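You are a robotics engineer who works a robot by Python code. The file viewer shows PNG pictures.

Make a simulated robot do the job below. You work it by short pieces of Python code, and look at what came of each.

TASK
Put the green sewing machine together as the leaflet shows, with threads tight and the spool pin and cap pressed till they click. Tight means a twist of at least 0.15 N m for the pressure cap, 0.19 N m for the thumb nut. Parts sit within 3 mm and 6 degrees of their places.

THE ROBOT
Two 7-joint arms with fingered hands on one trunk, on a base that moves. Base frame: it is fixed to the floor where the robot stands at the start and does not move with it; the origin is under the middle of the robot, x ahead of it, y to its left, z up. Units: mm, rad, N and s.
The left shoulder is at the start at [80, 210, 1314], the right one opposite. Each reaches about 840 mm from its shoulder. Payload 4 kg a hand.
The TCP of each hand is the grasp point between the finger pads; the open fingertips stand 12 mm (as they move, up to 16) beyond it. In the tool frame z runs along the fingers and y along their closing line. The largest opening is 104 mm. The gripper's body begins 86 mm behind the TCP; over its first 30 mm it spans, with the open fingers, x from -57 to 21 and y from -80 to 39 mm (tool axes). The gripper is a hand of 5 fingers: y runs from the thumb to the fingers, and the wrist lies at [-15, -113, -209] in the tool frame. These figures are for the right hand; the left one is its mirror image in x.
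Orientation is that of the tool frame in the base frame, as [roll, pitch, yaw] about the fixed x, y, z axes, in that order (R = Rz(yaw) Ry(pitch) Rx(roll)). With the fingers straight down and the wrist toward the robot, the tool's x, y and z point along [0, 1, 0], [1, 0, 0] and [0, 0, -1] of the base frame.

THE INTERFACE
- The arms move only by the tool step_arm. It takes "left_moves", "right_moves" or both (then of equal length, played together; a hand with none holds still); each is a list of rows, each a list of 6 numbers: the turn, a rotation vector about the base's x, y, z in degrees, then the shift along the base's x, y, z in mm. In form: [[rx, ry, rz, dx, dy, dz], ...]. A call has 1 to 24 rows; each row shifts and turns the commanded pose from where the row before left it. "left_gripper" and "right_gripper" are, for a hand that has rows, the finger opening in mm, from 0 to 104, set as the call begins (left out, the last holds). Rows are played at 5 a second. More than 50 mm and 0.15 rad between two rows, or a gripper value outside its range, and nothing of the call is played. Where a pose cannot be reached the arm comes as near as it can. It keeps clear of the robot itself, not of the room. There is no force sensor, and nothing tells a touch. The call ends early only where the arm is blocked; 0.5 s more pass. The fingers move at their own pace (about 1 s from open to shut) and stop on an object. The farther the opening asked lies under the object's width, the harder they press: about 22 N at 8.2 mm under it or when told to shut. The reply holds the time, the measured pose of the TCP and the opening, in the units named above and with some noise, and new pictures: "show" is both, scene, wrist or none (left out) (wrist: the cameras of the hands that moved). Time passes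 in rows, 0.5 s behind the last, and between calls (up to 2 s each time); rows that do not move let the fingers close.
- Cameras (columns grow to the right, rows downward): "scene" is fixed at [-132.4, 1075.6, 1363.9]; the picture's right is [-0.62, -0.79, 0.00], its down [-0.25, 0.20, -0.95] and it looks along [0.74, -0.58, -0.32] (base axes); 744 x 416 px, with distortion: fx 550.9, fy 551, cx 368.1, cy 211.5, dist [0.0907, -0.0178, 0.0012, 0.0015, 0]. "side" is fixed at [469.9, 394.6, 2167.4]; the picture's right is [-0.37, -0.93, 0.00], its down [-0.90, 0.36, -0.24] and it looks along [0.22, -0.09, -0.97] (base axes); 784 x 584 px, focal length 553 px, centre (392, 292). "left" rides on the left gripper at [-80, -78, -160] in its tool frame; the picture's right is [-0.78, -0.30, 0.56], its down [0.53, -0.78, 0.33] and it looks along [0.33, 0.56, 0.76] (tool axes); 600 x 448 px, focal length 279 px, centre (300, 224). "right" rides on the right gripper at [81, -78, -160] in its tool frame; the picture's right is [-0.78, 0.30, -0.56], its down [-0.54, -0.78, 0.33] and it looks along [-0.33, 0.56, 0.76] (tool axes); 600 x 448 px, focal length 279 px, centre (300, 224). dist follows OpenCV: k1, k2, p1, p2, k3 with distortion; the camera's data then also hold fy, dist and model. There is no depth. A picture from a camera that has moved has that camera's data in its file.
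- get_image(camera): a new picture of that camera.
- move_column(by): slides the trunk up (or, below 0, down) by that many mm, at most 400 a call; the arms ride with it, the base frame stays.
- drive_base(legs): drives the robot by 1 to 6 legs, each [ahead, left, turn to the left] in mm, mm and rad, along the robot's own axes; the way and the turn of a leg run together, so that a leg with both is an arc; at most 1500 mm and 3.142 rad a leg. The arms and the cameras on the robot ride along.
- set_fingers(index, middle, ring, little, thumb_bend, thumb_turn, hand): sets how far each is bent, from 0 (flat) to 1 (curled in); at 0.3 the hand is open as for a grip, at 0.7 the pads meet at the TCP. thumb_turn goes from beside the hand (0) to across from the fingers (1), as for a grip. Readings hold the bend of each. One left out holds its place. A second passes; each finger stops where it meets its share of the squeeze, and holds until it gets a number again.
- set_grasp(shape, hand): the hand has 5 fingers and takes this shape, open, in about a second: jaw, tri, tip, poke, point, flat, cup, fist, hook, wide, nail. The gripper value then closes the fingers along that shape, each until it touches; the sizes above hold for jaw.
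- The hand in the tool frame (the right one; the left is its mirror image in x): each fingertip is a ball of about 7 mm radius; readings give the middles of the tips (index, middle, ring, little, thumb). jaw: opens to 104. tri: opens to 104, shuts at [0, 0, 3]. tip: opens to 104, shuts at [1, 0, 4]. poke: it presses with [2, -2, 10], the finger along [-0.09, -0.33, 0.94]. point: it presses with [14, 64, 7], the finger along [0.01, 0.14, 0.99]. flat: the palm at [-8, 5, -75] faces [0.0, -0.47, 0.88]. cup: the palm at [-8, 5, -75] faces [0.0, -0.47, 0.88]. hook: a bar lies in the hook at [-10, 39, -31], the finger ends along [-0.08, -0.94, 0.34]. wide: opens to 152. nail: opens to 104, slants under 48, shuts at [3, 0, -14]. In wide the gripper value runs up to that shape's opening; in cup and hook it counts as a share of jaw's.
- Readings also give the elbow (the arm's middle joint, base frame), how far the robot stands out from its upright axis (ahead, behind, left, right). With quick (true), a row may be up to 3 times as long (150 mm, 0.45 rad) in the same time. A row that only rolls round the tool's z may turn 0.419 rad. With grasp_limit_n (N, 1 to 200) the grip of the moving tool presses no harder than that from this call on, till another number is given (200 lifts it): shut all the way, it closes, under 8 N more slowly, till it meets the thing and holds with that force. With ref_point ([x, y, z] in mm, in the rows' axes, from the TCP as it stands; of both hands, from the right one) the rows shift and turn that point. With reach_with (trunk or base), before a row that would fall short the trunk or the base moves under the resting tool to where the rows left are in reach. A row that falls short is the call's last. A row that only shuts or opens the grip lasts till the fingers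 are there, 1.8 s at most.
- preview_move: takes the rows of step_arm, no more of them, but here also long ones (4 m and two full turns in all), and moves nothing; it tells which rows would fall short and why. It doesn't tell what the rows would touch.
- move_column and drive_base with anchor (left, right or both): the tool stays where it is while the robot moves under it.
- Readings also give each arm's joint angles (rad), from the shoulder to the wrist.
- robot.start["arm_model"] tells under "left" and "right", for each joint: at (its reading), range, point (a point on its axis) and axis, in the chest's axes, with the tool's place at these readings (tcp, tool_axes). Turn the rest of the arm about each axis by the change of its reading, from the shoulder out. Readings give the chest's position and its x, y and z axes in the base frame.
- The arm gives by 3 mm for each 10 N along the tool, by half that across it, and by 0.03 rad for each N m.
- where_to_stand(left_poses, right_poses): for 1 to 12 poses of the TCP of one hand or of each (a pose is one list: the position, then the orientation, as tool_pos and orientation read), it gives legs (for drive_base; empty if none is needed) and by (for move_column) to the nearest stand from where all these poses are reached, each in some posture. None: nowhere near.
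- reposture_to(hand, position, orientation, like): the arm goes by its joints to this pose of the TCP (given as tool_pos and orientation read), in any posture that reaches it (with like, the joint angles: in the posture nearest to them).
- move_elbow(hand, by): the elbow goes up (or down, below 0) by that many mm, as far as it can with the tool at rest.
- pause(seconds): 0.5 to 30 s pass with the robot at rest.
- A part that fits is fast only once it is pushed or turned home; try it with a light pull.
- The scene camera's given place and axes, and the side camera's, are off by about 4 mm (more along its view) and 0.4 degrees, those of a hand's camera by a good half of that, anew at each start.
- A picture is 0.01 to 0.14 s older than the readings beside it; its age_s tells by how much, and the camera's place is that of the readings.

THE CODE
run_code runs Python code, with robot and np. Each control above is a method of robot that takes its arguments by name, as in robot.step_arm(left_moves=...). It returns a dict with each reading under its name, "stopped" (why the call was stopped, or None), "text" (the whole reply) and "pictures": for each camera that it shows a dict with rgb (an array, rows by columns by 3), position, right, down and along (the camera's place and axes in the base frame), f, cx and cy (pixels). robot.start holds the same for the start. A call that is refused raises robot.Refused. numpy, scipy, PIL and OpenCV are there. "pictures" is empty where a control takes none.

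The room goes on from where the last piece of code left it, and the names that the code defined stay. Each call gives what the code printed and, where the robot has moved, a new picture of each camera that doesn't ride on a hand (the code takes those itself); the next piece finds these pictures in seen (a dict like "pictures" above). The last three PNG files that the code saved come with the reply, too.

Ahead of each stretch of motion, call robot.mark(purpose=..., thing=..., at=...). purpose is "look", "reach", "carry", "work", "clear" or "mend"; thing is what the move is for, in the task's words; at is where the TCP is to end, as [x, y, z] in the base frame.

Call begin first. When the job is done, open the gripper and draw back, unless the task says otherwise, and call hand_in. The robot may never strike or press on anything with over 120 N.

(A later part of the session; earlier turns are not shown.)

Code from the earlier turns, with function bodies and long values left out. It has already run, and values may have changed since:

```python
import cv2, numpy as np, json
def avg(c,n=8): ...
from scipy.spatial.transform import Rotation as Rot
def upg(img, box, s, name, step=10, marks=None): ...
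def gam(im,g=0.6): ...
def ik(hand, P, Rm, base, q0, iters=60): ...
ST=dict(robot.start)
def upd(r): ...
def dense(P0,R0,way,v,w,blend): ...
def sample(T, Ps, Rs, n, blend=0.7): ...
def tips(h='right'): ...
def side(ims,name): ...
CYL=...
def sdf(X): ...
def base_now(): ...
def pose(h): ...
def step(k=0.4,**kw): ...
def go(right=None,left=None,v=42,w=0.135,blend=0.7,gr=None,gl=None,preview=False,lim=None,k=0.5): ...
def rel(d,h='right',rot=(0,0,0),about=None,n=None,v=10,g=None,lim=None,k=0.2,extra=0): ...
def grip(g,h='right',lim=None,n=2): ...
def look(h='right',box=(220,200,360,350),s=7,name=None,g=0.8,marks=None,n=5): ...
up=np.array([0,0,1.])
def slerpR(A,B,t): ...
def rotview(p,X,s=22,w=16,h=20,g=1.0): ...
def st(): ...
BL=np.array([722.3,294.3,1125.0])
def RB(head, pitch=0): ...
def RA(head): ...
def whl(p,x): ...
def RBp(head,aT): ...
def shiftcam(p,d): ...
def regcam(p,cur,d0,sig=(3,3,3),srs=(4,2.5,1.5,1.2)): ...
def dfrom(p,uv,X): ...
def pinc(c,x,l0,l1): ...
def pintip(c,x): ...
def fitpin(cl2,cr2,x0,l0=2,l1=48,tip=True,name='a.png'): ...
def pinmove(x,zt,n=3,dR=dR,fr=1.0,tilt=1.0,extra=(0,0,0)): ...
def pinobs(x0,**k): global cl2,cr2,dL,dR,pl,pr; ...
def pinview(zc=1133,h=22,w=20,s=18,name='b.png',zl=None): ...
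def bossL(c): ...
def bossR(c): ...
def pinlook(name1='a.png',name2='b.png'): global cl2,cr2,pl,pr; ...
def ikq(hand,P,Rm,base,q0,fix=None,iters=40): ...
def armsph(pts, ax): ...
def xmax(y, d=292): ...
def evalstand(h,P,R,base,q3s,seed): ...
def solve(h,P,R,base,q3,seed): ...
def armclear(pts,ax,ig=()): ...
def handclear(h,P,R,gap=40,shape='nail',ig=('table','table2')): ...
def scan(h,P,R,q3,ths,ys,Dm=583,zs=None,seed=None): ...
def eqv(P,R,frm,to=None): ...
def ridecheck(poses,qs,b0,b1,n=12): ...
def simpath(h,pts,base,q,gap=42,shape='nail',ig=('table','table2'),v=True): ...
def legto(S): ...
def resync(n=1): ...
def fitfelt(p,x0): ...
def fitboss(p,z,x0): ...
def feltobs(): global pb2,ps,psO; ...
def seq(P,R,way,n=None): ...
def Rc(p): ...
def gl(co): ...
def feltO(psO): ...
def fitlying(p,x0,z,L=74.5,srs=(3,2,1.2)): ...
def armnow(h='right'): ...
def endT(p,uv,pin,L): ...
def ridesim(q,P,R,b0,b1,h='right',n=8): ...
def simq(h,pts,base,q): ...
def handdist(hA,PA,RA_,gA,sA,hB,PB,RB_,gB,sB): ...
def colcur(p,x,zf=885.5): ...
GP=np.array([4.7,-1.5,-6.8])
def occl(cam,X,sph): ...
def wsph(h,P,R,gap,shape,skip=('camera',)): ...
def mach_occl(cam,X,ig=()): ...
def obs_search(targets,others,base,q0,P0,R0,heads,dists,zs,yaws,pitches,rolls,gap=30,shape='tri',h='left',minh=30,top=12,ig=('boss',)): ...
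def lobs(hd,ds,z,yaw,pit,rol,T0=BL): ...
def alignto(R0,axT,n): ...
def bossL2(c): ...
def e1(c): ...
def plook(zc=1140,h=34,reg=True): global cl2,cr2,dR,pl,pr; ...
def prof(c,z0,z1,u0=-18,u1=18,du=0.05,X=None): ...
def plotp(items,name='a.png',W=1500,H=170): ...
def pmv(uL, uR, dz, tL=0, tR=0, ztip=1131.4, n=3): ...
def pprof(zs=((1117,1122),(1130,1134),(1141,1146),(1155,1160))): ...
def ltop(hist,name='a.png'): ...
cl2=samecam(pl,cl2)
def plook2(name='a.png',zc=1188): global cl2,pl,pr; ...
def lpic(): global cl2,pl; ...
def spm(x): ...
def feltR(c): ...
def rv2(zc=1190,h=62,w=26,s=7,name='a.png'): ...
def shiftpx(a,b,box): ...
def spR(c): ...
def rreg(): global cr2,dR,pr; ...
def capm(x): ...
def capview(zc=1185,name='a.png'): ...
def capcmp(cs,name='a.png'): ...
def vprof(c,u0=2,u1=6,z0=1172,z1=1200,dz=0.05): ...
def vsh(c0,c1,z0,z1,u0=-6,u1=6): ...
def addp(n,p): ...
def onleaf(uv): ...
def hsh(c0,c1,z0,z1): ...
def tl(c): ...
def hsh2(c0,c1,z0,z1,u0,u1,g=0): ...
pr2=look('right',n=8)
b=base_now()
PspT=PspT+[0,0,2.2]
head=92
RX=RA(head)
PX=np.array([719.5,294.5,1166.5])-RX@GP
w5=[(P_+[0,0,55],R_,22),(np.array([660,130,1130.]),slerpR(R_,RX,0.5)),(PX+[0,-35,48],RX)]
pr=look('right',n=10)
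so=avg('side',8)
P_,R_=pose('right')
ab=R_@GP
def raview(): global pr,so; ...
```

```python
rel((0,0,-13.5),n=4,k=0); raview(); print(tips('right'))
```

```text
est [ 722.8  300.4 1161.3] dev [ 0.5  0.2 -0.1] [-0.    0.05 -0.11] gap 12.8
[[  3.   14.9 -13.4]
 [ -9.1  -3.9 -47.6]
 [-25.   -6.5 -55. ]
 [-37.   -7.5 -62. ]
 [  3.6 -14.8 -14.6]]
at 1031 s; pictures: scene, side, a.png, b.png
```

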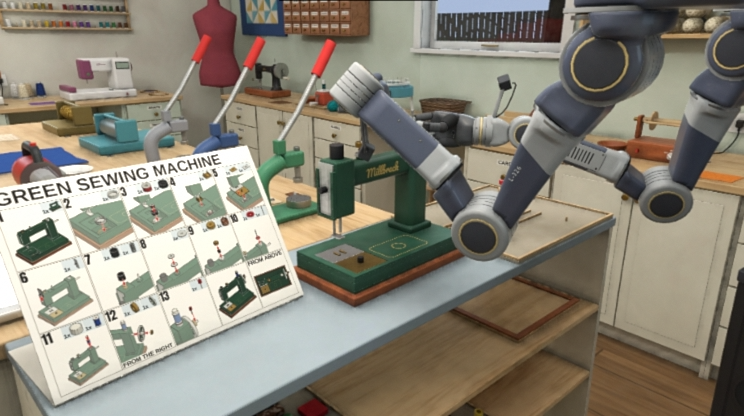

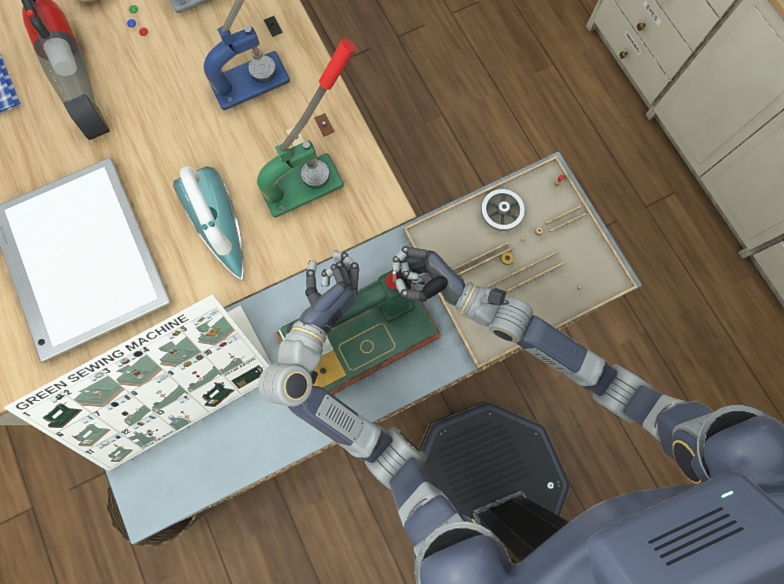

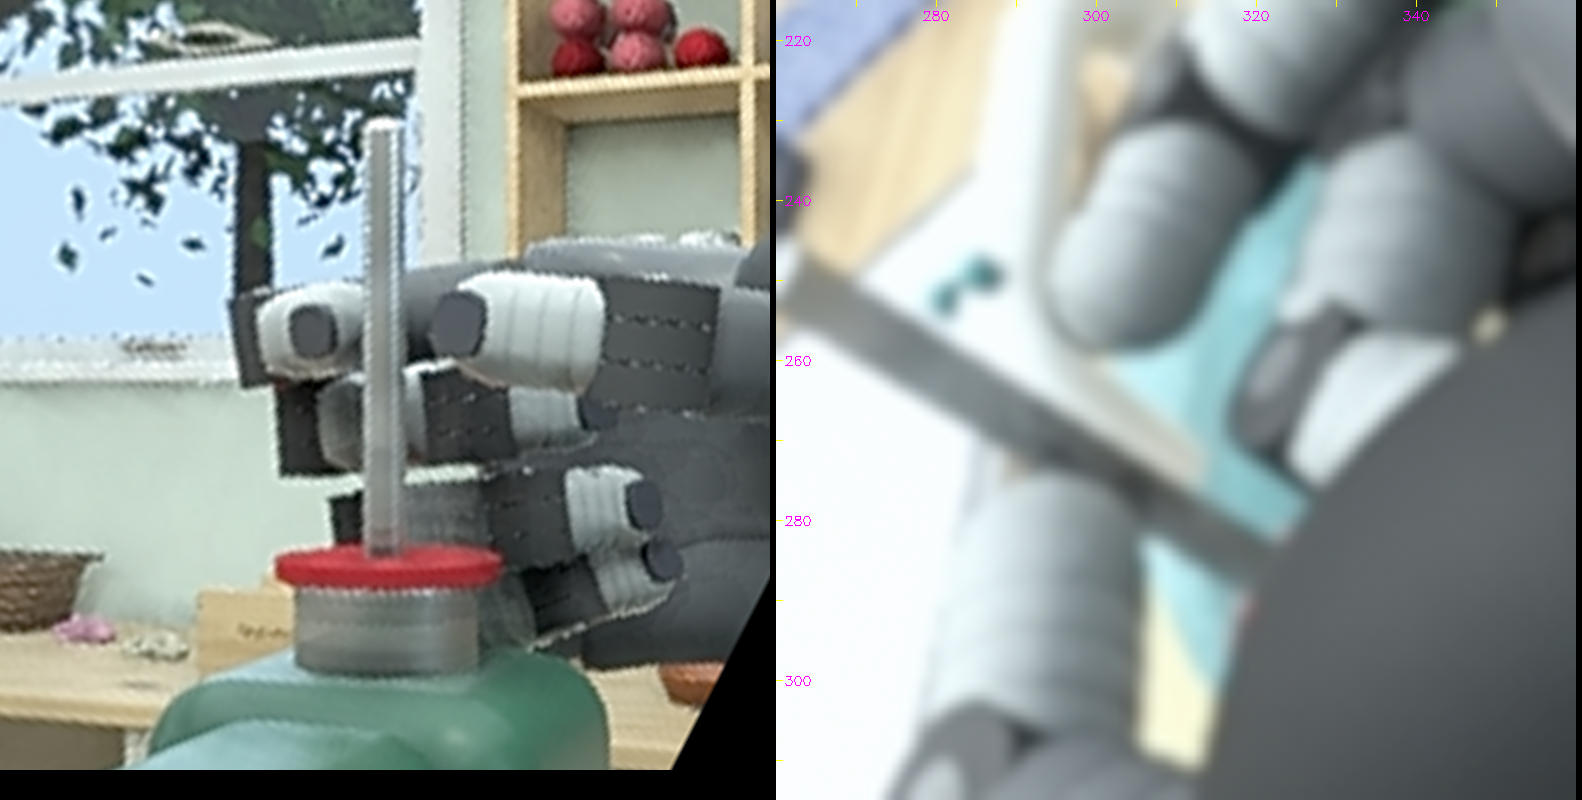

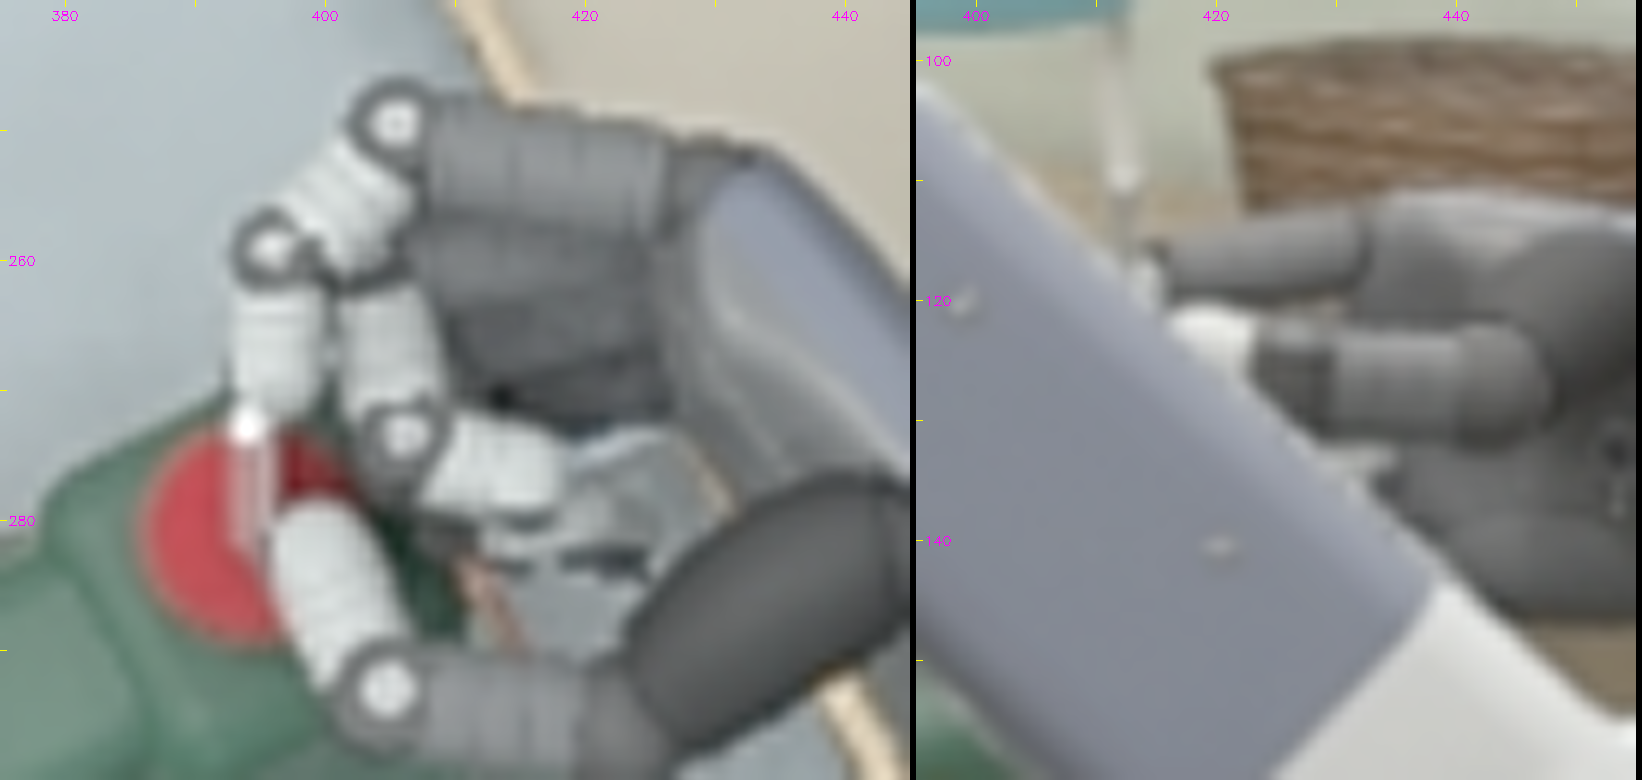

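```python
P_,R_=pose('right'); d=R_@np.array([0,0.3,1.2])
r=step(k=0,right_moves=[[0,0,0,float(d[0]),float(d[1]),0]]+[[0]*6]*4,right_gripper=0,grasp_limit_n=5); print(step.dev,tips('right')[[0,4]])
e0=lpic(); prE=look('right',n=8)
rel((0,0,3),n=3,k=0); e1_=lpic()
def pincmp(cs,name='a.png'):
    ims=[]
    for c in cs:
        a=rotview(c,np.r_[BL[:2],1160],s=11,w=24,h=32,g=0.9).copy()
        for z in (1200,1190,1180,1170,1160,1150):
            a[int((1160+1.3*32-z)*11),::8]=(0,255,255)
        ims.append(a)
    side(ims,name)
pincmp([e0,e1_]); upg(gam(prE['rgb'],0.8),(260,225,340,315),8,'b.png'); print(tips('right')[[0,4]])
```

```text
[ 0.405 -0.641  0.783] [[  3.6   5.5 -12.8]
 [  3.3  -9.9 -15.1]]
est [ 723.3  301.5 1164.3] dev [ 0.9 -0.6 -1.7] [-0.14  0.33 -0.23] gap 0.8
[[  3.6   5.5 -12.8]
 [  3.3  -9.9 -15.1]]
at 1033 s; pictures: scene, side, a.png, b.png
```

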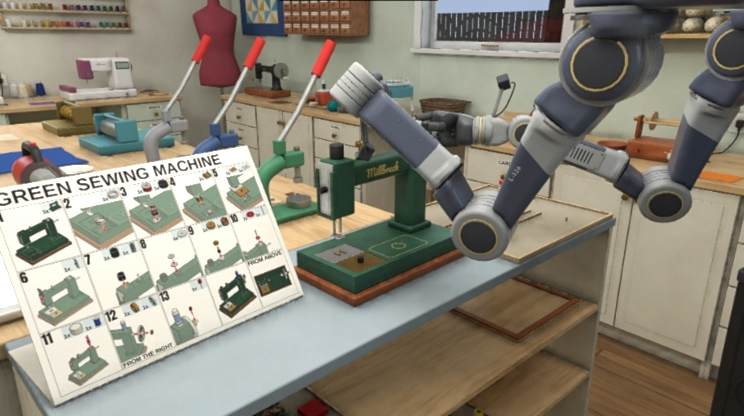

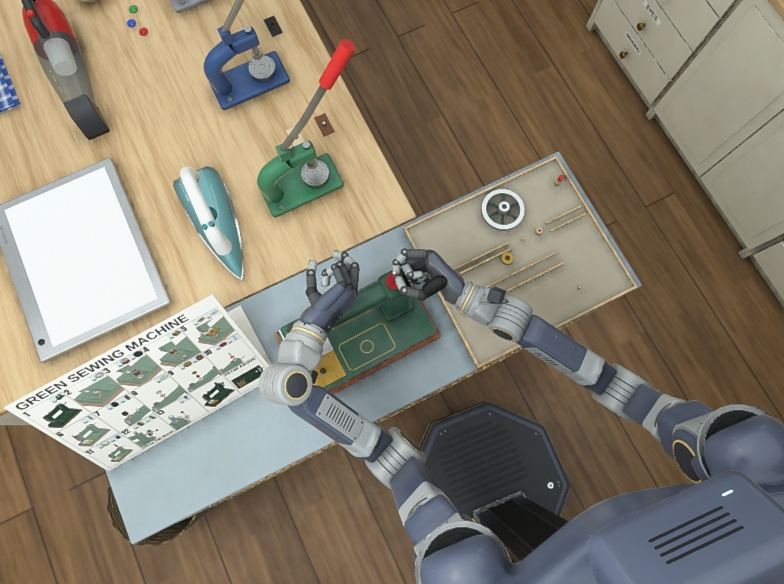

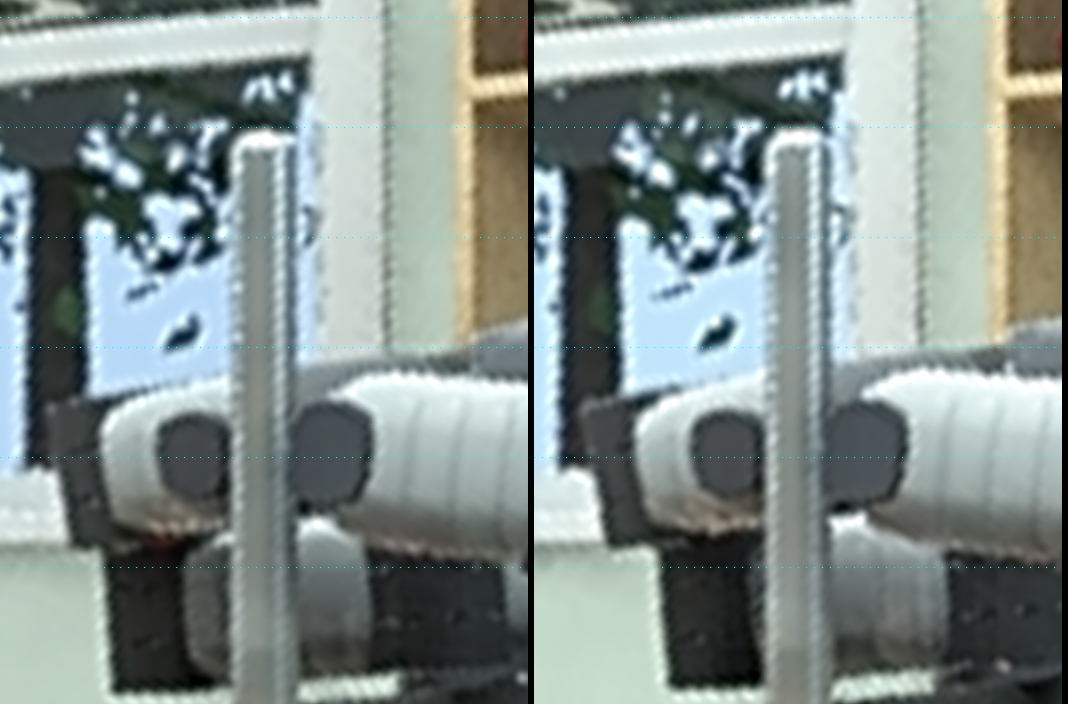

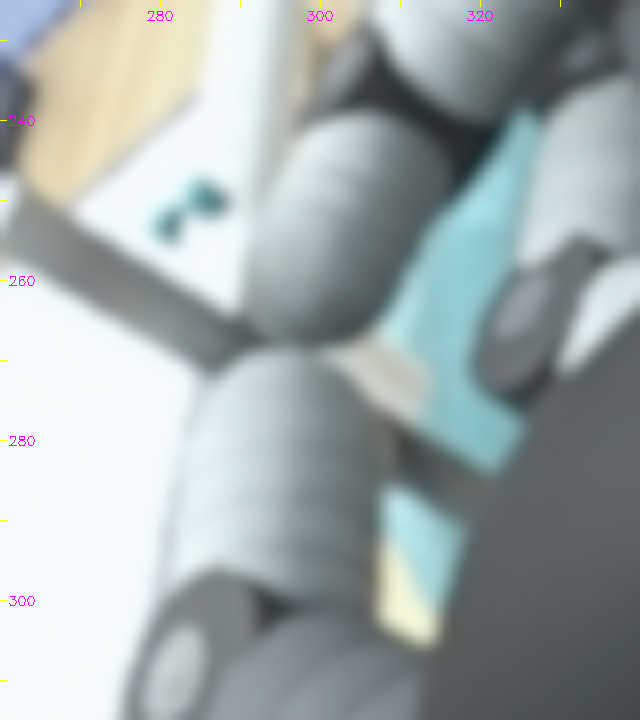

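```python
def ptop(c):
    return vsh(e0,c,1186,1193,-1.5,1.5)
hist=[e1_]
for i in range(3):
    rel((0,0,2),n=2,k=0,g=0,lim=10); c=lpic(); hist.append(c)
    z,v=vprof(c,-1.2,1.2,1184,1204); print('top',round(float(z[np.argmax(v[:,0]*(z<8.5))]+1186),1),tips('right')[[0,4]].tolist())
    if step.dev[2]>-1.5: break
pincmp(hist[-3:])
```

```text
est [ 723.3  301.5 1166.3] dev [-0.6  0.3  1.8] [0.26 0.04 0.04] gap 0.5
top 1186.0 [[9.1, 5.5, -13.9], [1.7, -10.4, -15.9]]
at 1034 s; pictures: scene, side, a.png
```

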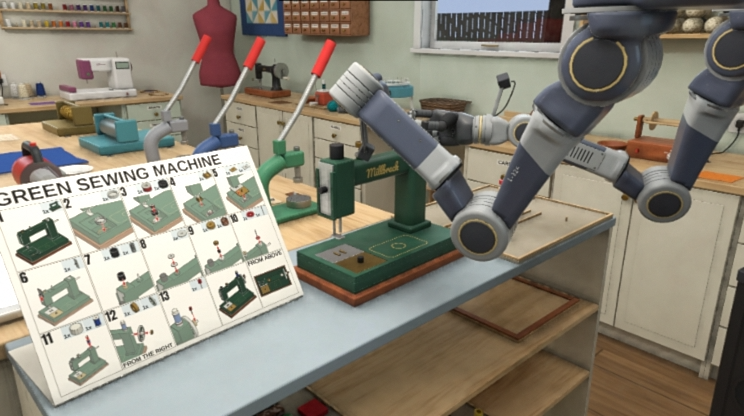

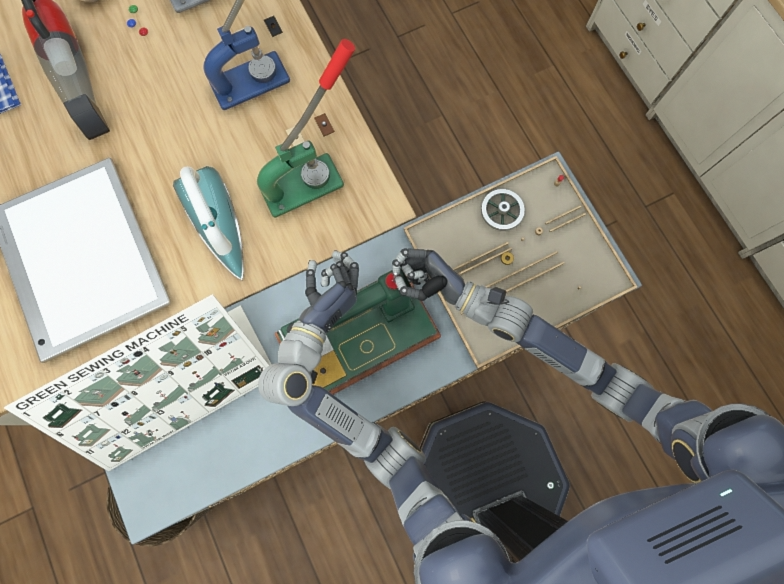

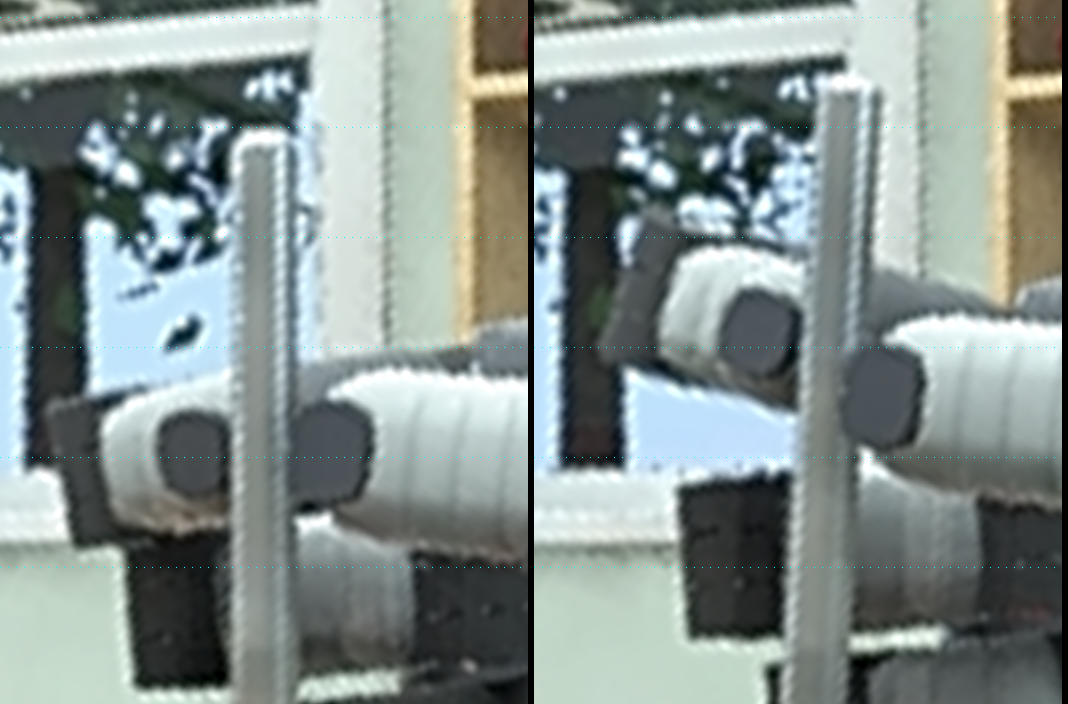

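```python
grip(13,lim=200,n=2); f0=lpic()
rel((0,0,-4.5),n=2,k=0); f1=lpic(); pincmp([e0,f0,f1]); print(tips('right')[[0,4]])
pr=look('right',n=8); so=avg('side',8)
side([upg(gam(pr['rgb'],0.8),(260,215,360,315),8,None),upg(gam(so['rgb'],0.6),(375,250,425,300),14,None)],'b.png')
```

```text
gap 12.9 tips [2.8, 13.7, -13.7] [2.2, -13.9, -15.3] dev [-0.2 -0.7  0.4]
est [ 723.3  301.5 1161.8] dev [0.6 0.4 0.8] [-0.02  0.1  -0.08] gap 12.9
[[  2.8  13.7 -13.7]
 [  2.2 -13.9 -15.3]]
at 1037 s; pictures: scene, side, a.png, b.png
```

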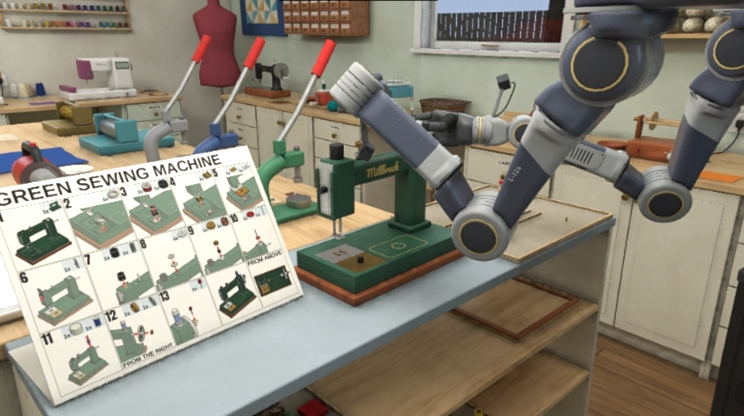

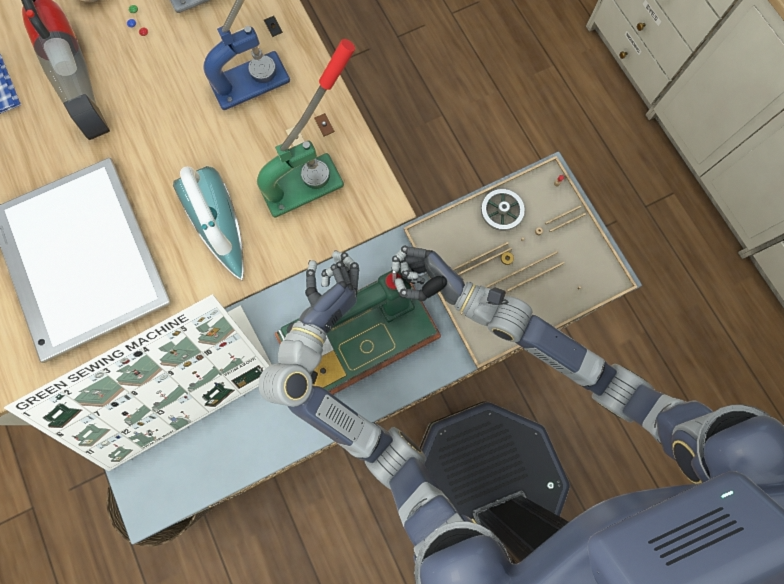

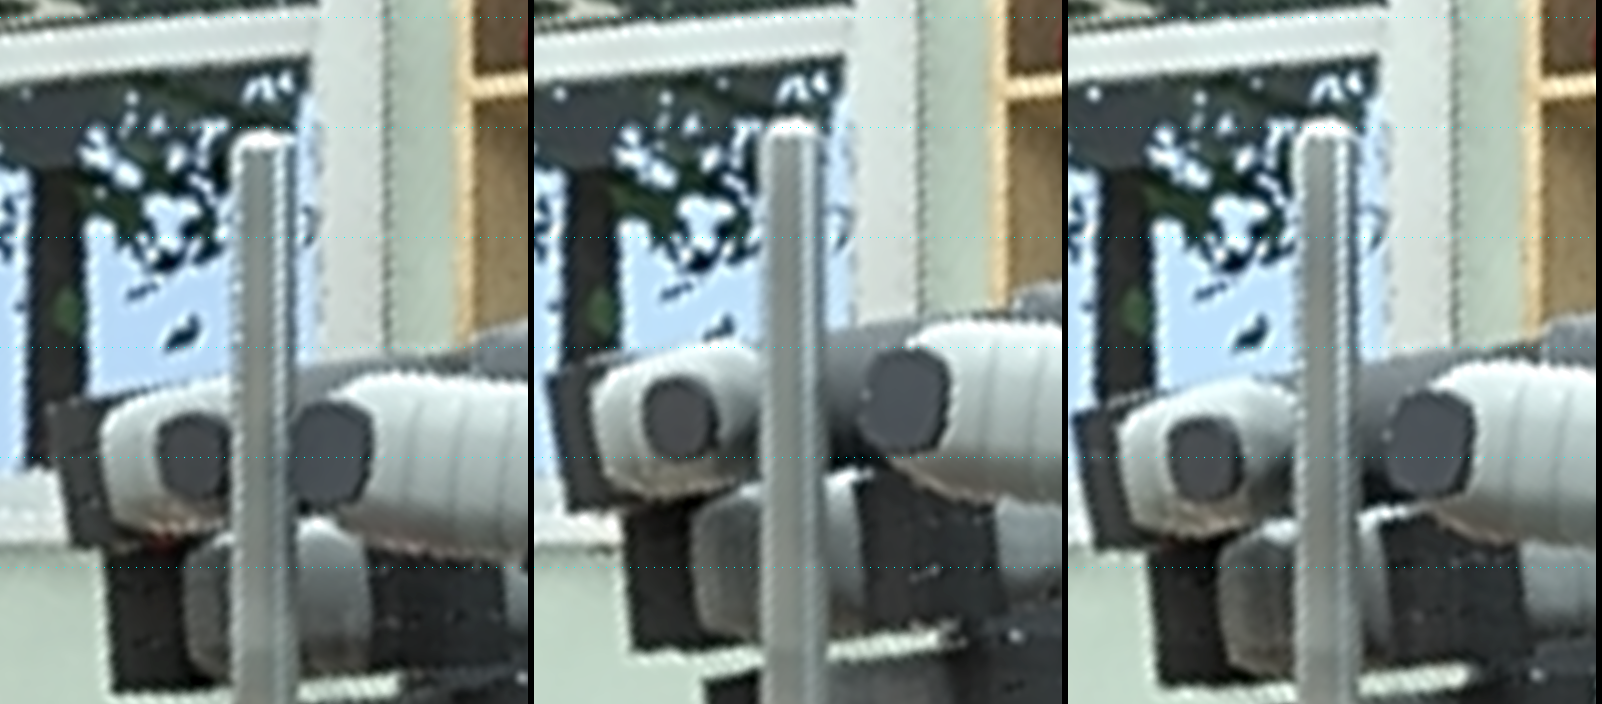

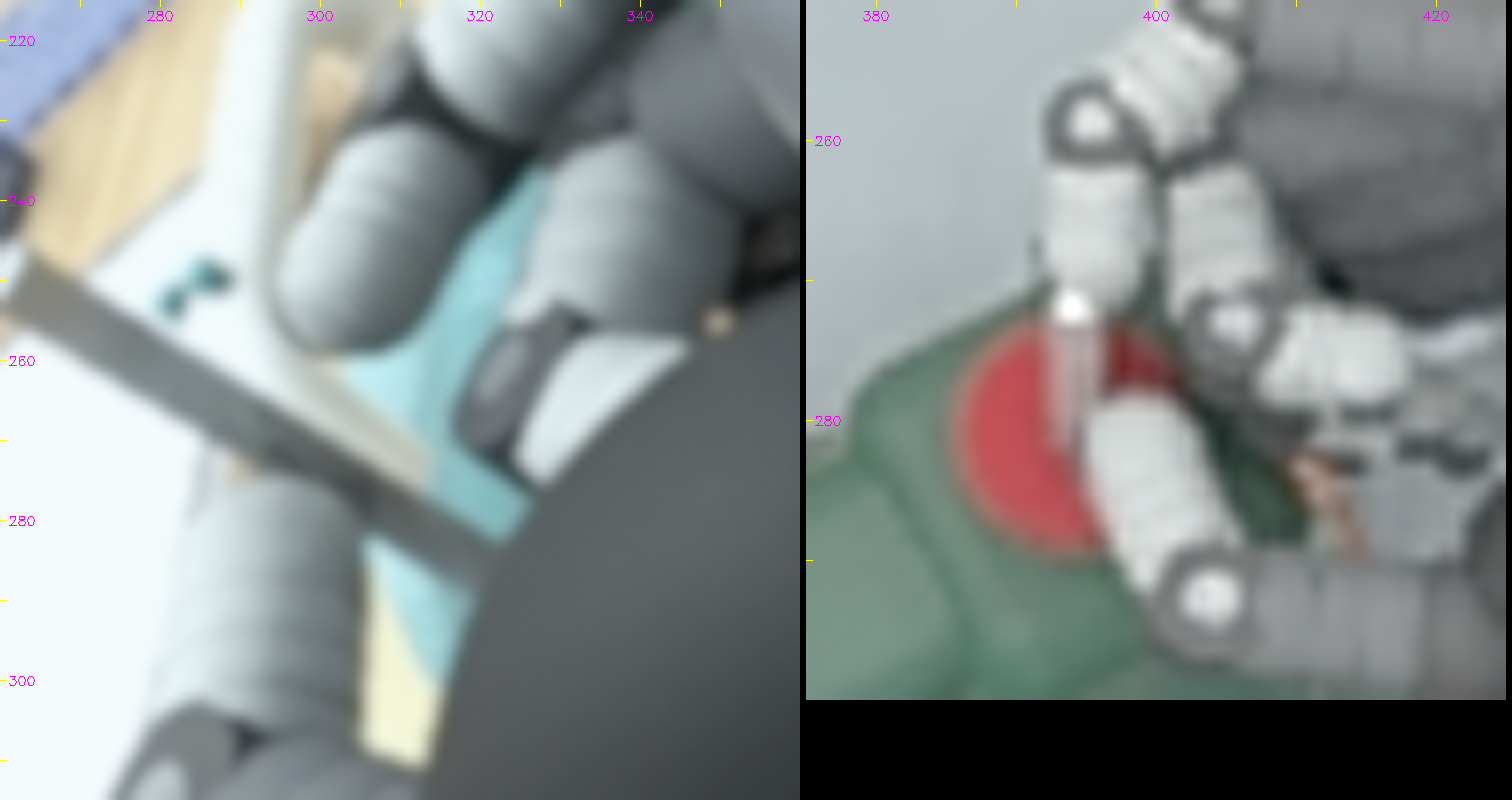

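```python
grip(0,lim=5,n=5); g0=lpic(); prG=look('right',n=8)
rel((0,0,6),n=3,k=0); g1=lpic(); print(tips('right')[[0,4]])
pincmp([f1,g0,g1]); pr=look('right',n=8); side([upg(gam(p['rgb'],0.8),(255,225,340,315),8,None) for p in (prE,prG,pr)][1:],'b.png')
```

```text
gap 0.4 tips [4.1, 6.1, -13.2] [2.2, -10.1, -15.1] dev [-0.8  0.1  0.9]
est [ 723.3  301.5 1167.8] dev [ 0.4 -0.9  1. ] [ 0.04  0.05 -0.09] gap 0.4
[[  4.1   6.1 -13.2]
 [  2.2 -10.1 -15.1]]
at 1039 s; pictures: scene, side, a.png, b.png
```

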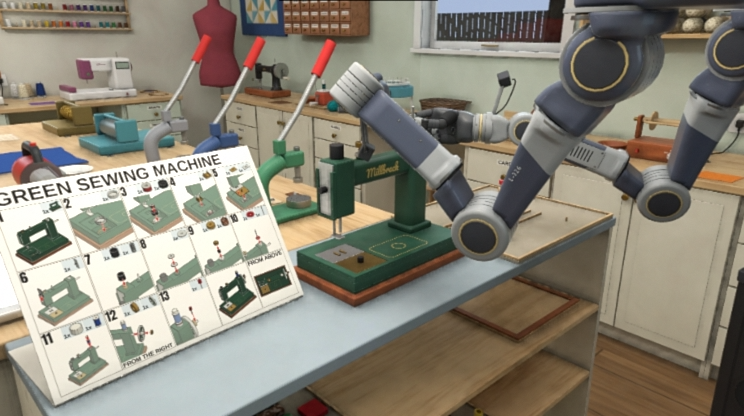

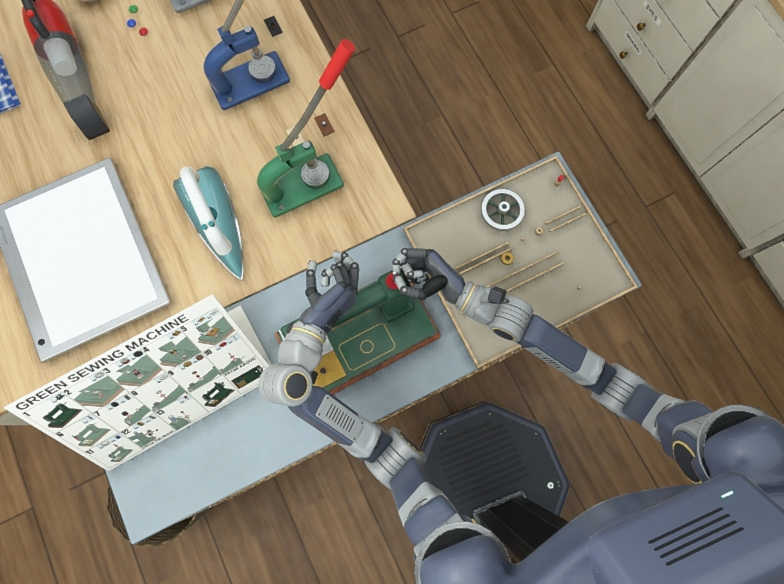

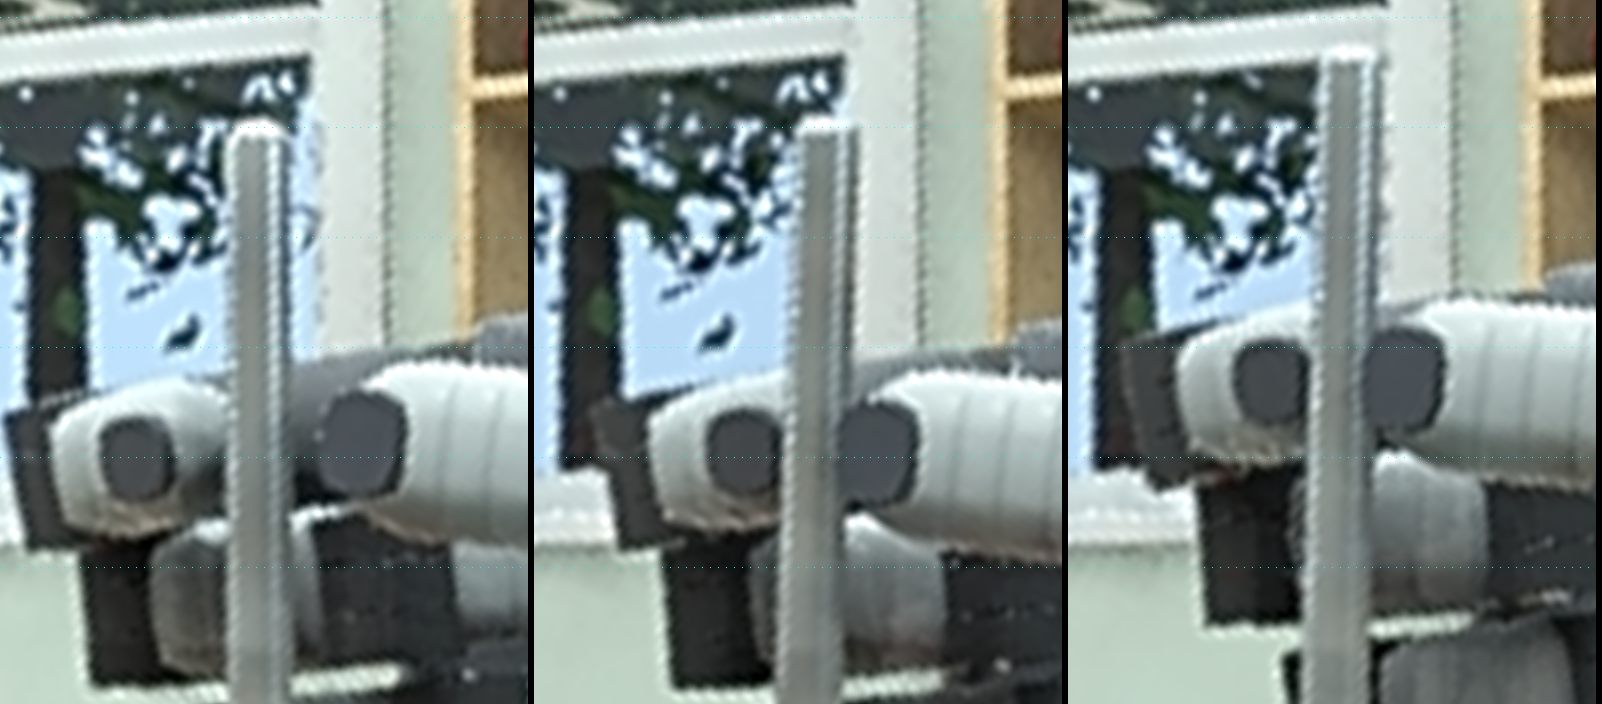

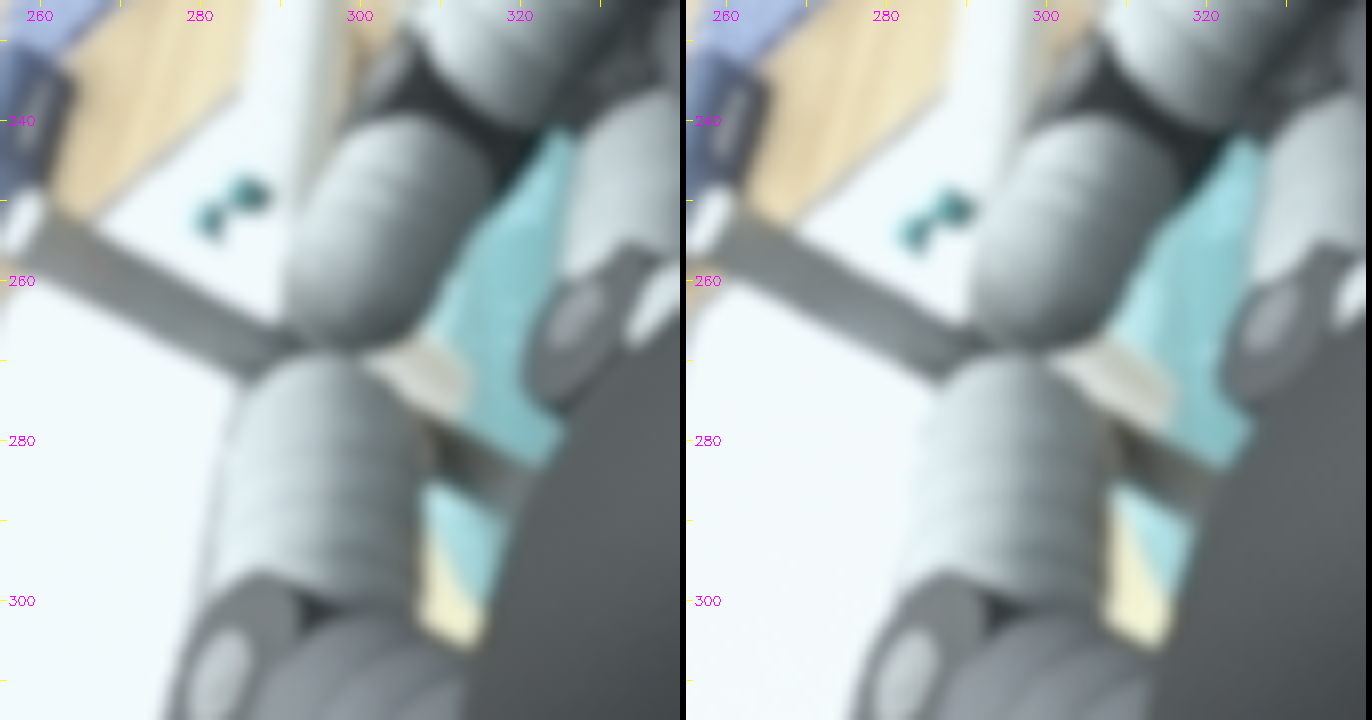

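```python
rel((0,0,13),n=5,k=0); lpic(); pr=look('right',n=8); print(tips('right')[[0,4]])
side([rotview(cl2,np.r_[BL[:2],1150],s=8,w=40,h=52,g=0.9),upg(gam(pr['rgb'],0.8),(255,225,340,315),8,None)],'a.png')
```

```text
est [ 723.3  301.5 1180.8] dev [-0.  -0.3  0.9] [-0.01  0.02 -0.06] gap 0.4
[[  4.1   6.1 -13.2]
 [  2.2 -10.1 -15.1]]
at 1041 s; pictures: scene, side, a.png
```

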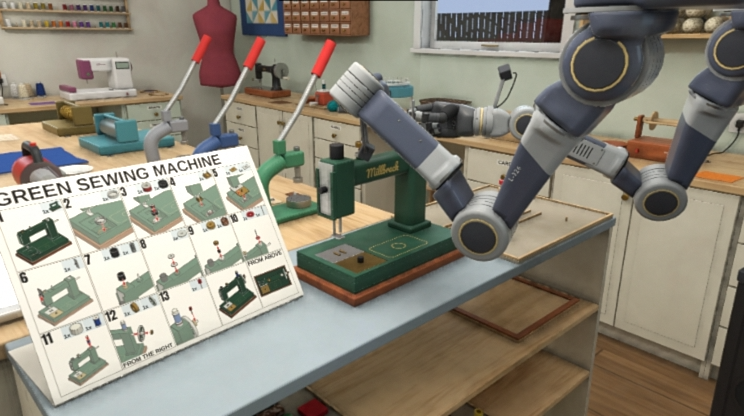

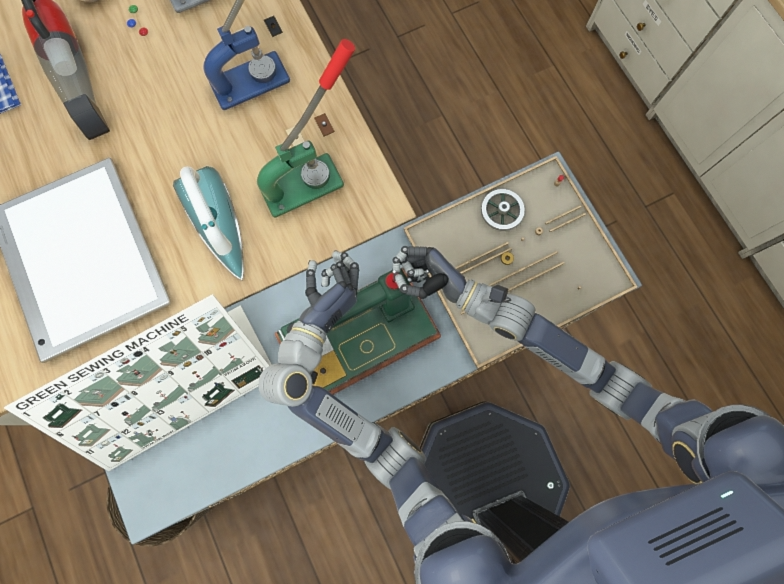

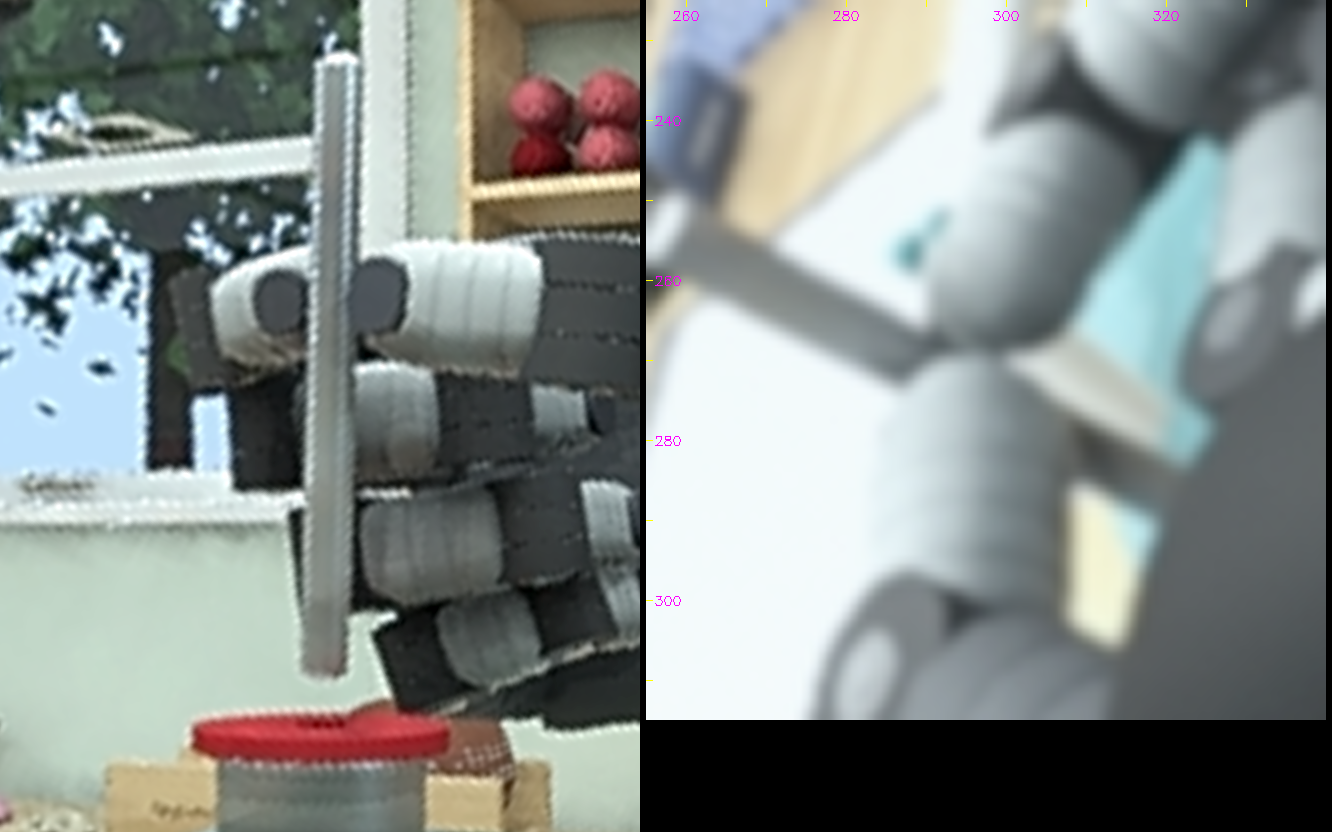

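```python
CYL.pop('pin',None)
P_,R_=pose('right'); b=base_now()
axT=np.array([1,-0.045,0.02]); axT/=np.linalg.norm(axT)
RI=alignto(RB(5),axT,-up); tipT=GP+30.5*axT
PH=np.array([722.6,295.3,1127.5+24])-RI@tipT; print(PH)
def Rf(t): return RB(5+73*t)@Rot.from_euler('z',180*t,degrees=True).as_matrix()
w6=[(P_+[-3,-10,45],R_,15),(np.array([705,225,1235.]),Rf(0.82)),(np.array([695,190,1230.]),Rf(0.62)),(np.array([695,185,1225.]),Rf(0.42)),(np.array([705,215,1225.]),Rf(0.2)),(PH+[-6,-25,25],RI),(PH,RI,14)]
T_,Ps_,Rs_=dense(P_,R_,w6,30,0.11,0.7); pts=sample(T_,Ps_,Rs_,int(T_[-1]+2)); print(len(pts))
q=simpath('right',pts[3:],b,ST['right_joint angles'],gap=5,shape='nail',ig=()); simq('right',pts,b,ST['right_joint angles'])
print([round(float(min(min(d.min() for k,d in sdf(np.array([P+R@tipT,P+R@(GP-47*axT)])).items()),999))) for P,R in pts])
print(min(handdist('right',P,R,5,'nail','left',*pose('left'),30,'tri')[0] for P,R in pts))
Q=[]; q=np.array(ST['right_joint angles'])
for P,R in pts: q,e,el=ik('right',P,R,b,q); Q.append(np.r_[q,el/100])
print(np.array(Q)[::3].round(2))
go(right=w6,v=30,w=0.11,preview=True);
```

```text
[ 729.355  297.186 1186.626]
37
arm (104.4, 'j7', 'pillar', 33) hand (43.9, 'thumb', 'boss', 33) ikerr 0.0001 margin 0.71 q [ 0.25  1.3  -1.76  1.71 -0.46 -0.79  0.27] elb [ 533. -133. 1239.]
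  max step [0.08 0.24 0.15 0.04 0.16 0.23 0.1 ] q1max 0.7 q6 -0.8 0.49
[16, 29, 44, 55, 59, 65, 74, 85, 97, 106, 113, 121, 128, 136, 141, 138, 134, 129, 125, 121, 117, 112, 107, 102, 97, 93, 89, 85, 78, 70, 63, 57, 52, 45, 36, 27, 23]
(35.1, 'others', 'index')
[[ 0.02  0.43 -0.66  1.64  0.32 -0.41  1.53  3.67 -0.58 10.35]
 [ 0.03  0.47 -0.63  1.73  0.3  -0.51  1.55  3.78 -0.59 10.4 ]
 [ 0.13  0.34 -0.68  1.8   0.16 -0.3   1.36  3.4  -0.66 10.26]
 [ 0.32  0.25 -0.82  1.8   0.09 -0.04  1.14  3.11 -0.76 10.21]
 [ 0.48  0.21 -0.94  1.77 -0.07  0.17  0.99  2.97 -0.82 10.19]
 [ 0.56  0.19 -0.98  1.74 -0.25  0.36  0.86  2.88 -0.82 10.18]
 [ 0.6   0.21 -0.99  1.73 -0.4   0.44  0.71  2.9  -0.86 10.19]
 [ 0.63  0.23 -1.01  1.73 -0.57  0.48  0.57  2.94 -0.91 10.2 ]
 [ 0.66  0.31 -1.1   1.79 -0.79  0.35  0.51  3.13 -1.09 10.26]
 [ 0.7   0.5  -1.3   1.83 -1.02  0.11  0.54  3.51 -1.47 10.49]
 [ 0.57  1.09 -1.67  1.86 -0.76 -0.49  0.51  4.71 -2.03 11.77]
 [ 0.33  1.35 -1.76  1.81 -0.4  -0.79  0.25  5.28 -1.57 12.55]
 [ 0.25  1.3  -1.77  1.71 -0.46 -0.79  0.27  5.33 -1.33 12.39]]
38 every row is in reach
right
at 1041 s; pictures: scene, side
```

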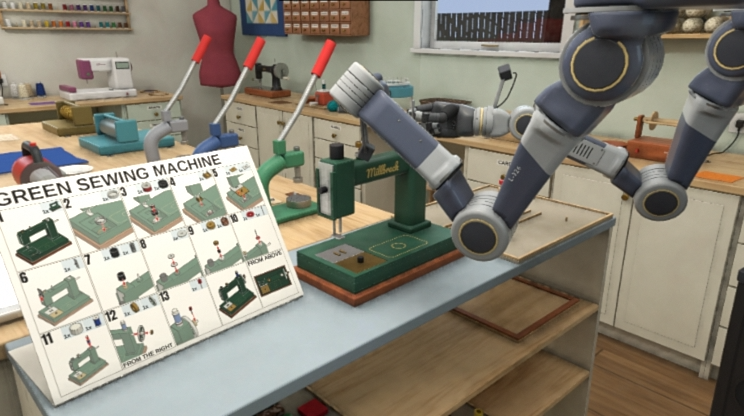

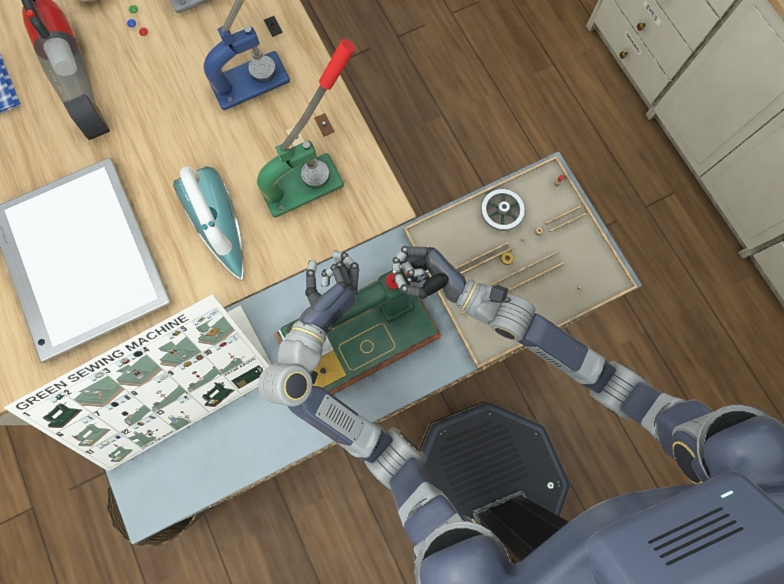

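```python
import time
st()
print(w6)
```

```text
dev [-0.  -0.3  0.9] rdev [-0.01  0.02 -0.06] gap 0.4 [[4.1, 6.1, -13.2], [-8.0, -2.8, -56.4], [2.2, -10.1, -15.1]]
[(array([ 720.331,  291.532, 1225.786]), array([[-0.001,  0.978,  0.207],
       [ 0.001, -0.207,  0.978],
       [ 1.   ,  0.001, -0.   ]]), 15), (array([ 705.,  225., 1235.]), array([[-0.485,  0.764,  0.425],
       [ 0.228, -0.359,  0.905],
       [ 0.844,  0.536,  0.   ]])), (array([ 695.,  190., 1230.]), array([[-0.715,  0.283,  0.639],
       [ 0.594, -0.235,  0.769],
       [ 0.368,  0.93 ,  0.   ]])), (array([ 695.,  185., 1225.]), array([[-0.565, -0.145,  0.812],
       [ 0.787,  0.202,  0.583],
       [-0.249,  0.969,  0.   ]])), (array([ 705.,  215., 1225.]), array([[-0.197, -0.271,  0.942],
       [ 0.554,  0.762,  0.335],
       [-0.809,  0.588,  0.   ]])), (array([ 723.355,  272.186, 1211.626]), array([[-0.024, -0.087,  0.996],
       [ 0.043,  0.995,  0.088],
       [-0.999,  0.045, -0.02 ]])), (array([ 729.355,  297.186, 1186.626]), array([[-0.024, -0.087,  0.996],
       [ 0.043,  0.995,  0.088],
       [-0.999,  0.045, -0.02 ]]), 14)]
at 1041 s; pictures: none, as the robot has not moved
```

```python
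robot.mark(purpose='mend',thing='spool pin',at=[729.4,297.2,1186.6])
r=go(right=w6,v=30,w=0.11)
print(r.get('stopped'))
st()
pr=look('right',n=10); pl=avg('left',10)
side([gam(pl['rgb'],0.8),gam(pr['rgb'],0.8)],'a.png')
```

```text
right n 38 at [ 729.9  297.4 1185.7] err [ 0.5  0.2 -0.9] [-0.25  0.14  0.3 ] gap 0.0 q [ 0.25  1.31 -1.76  1.73 -0.44 -0.8   0.26] elb [ 532. -135. 1239.]
None
dev [ 0.3  0.1 -0.5] rdev [-0.12  0.07  0.15] gap 0.0 [[4.1, 6.1, -13.2], [-8.0, -2.8, -56.4], [2.2, -10.1, -15.1]]
at 1049 s; pictures: scene, side, a.png
```

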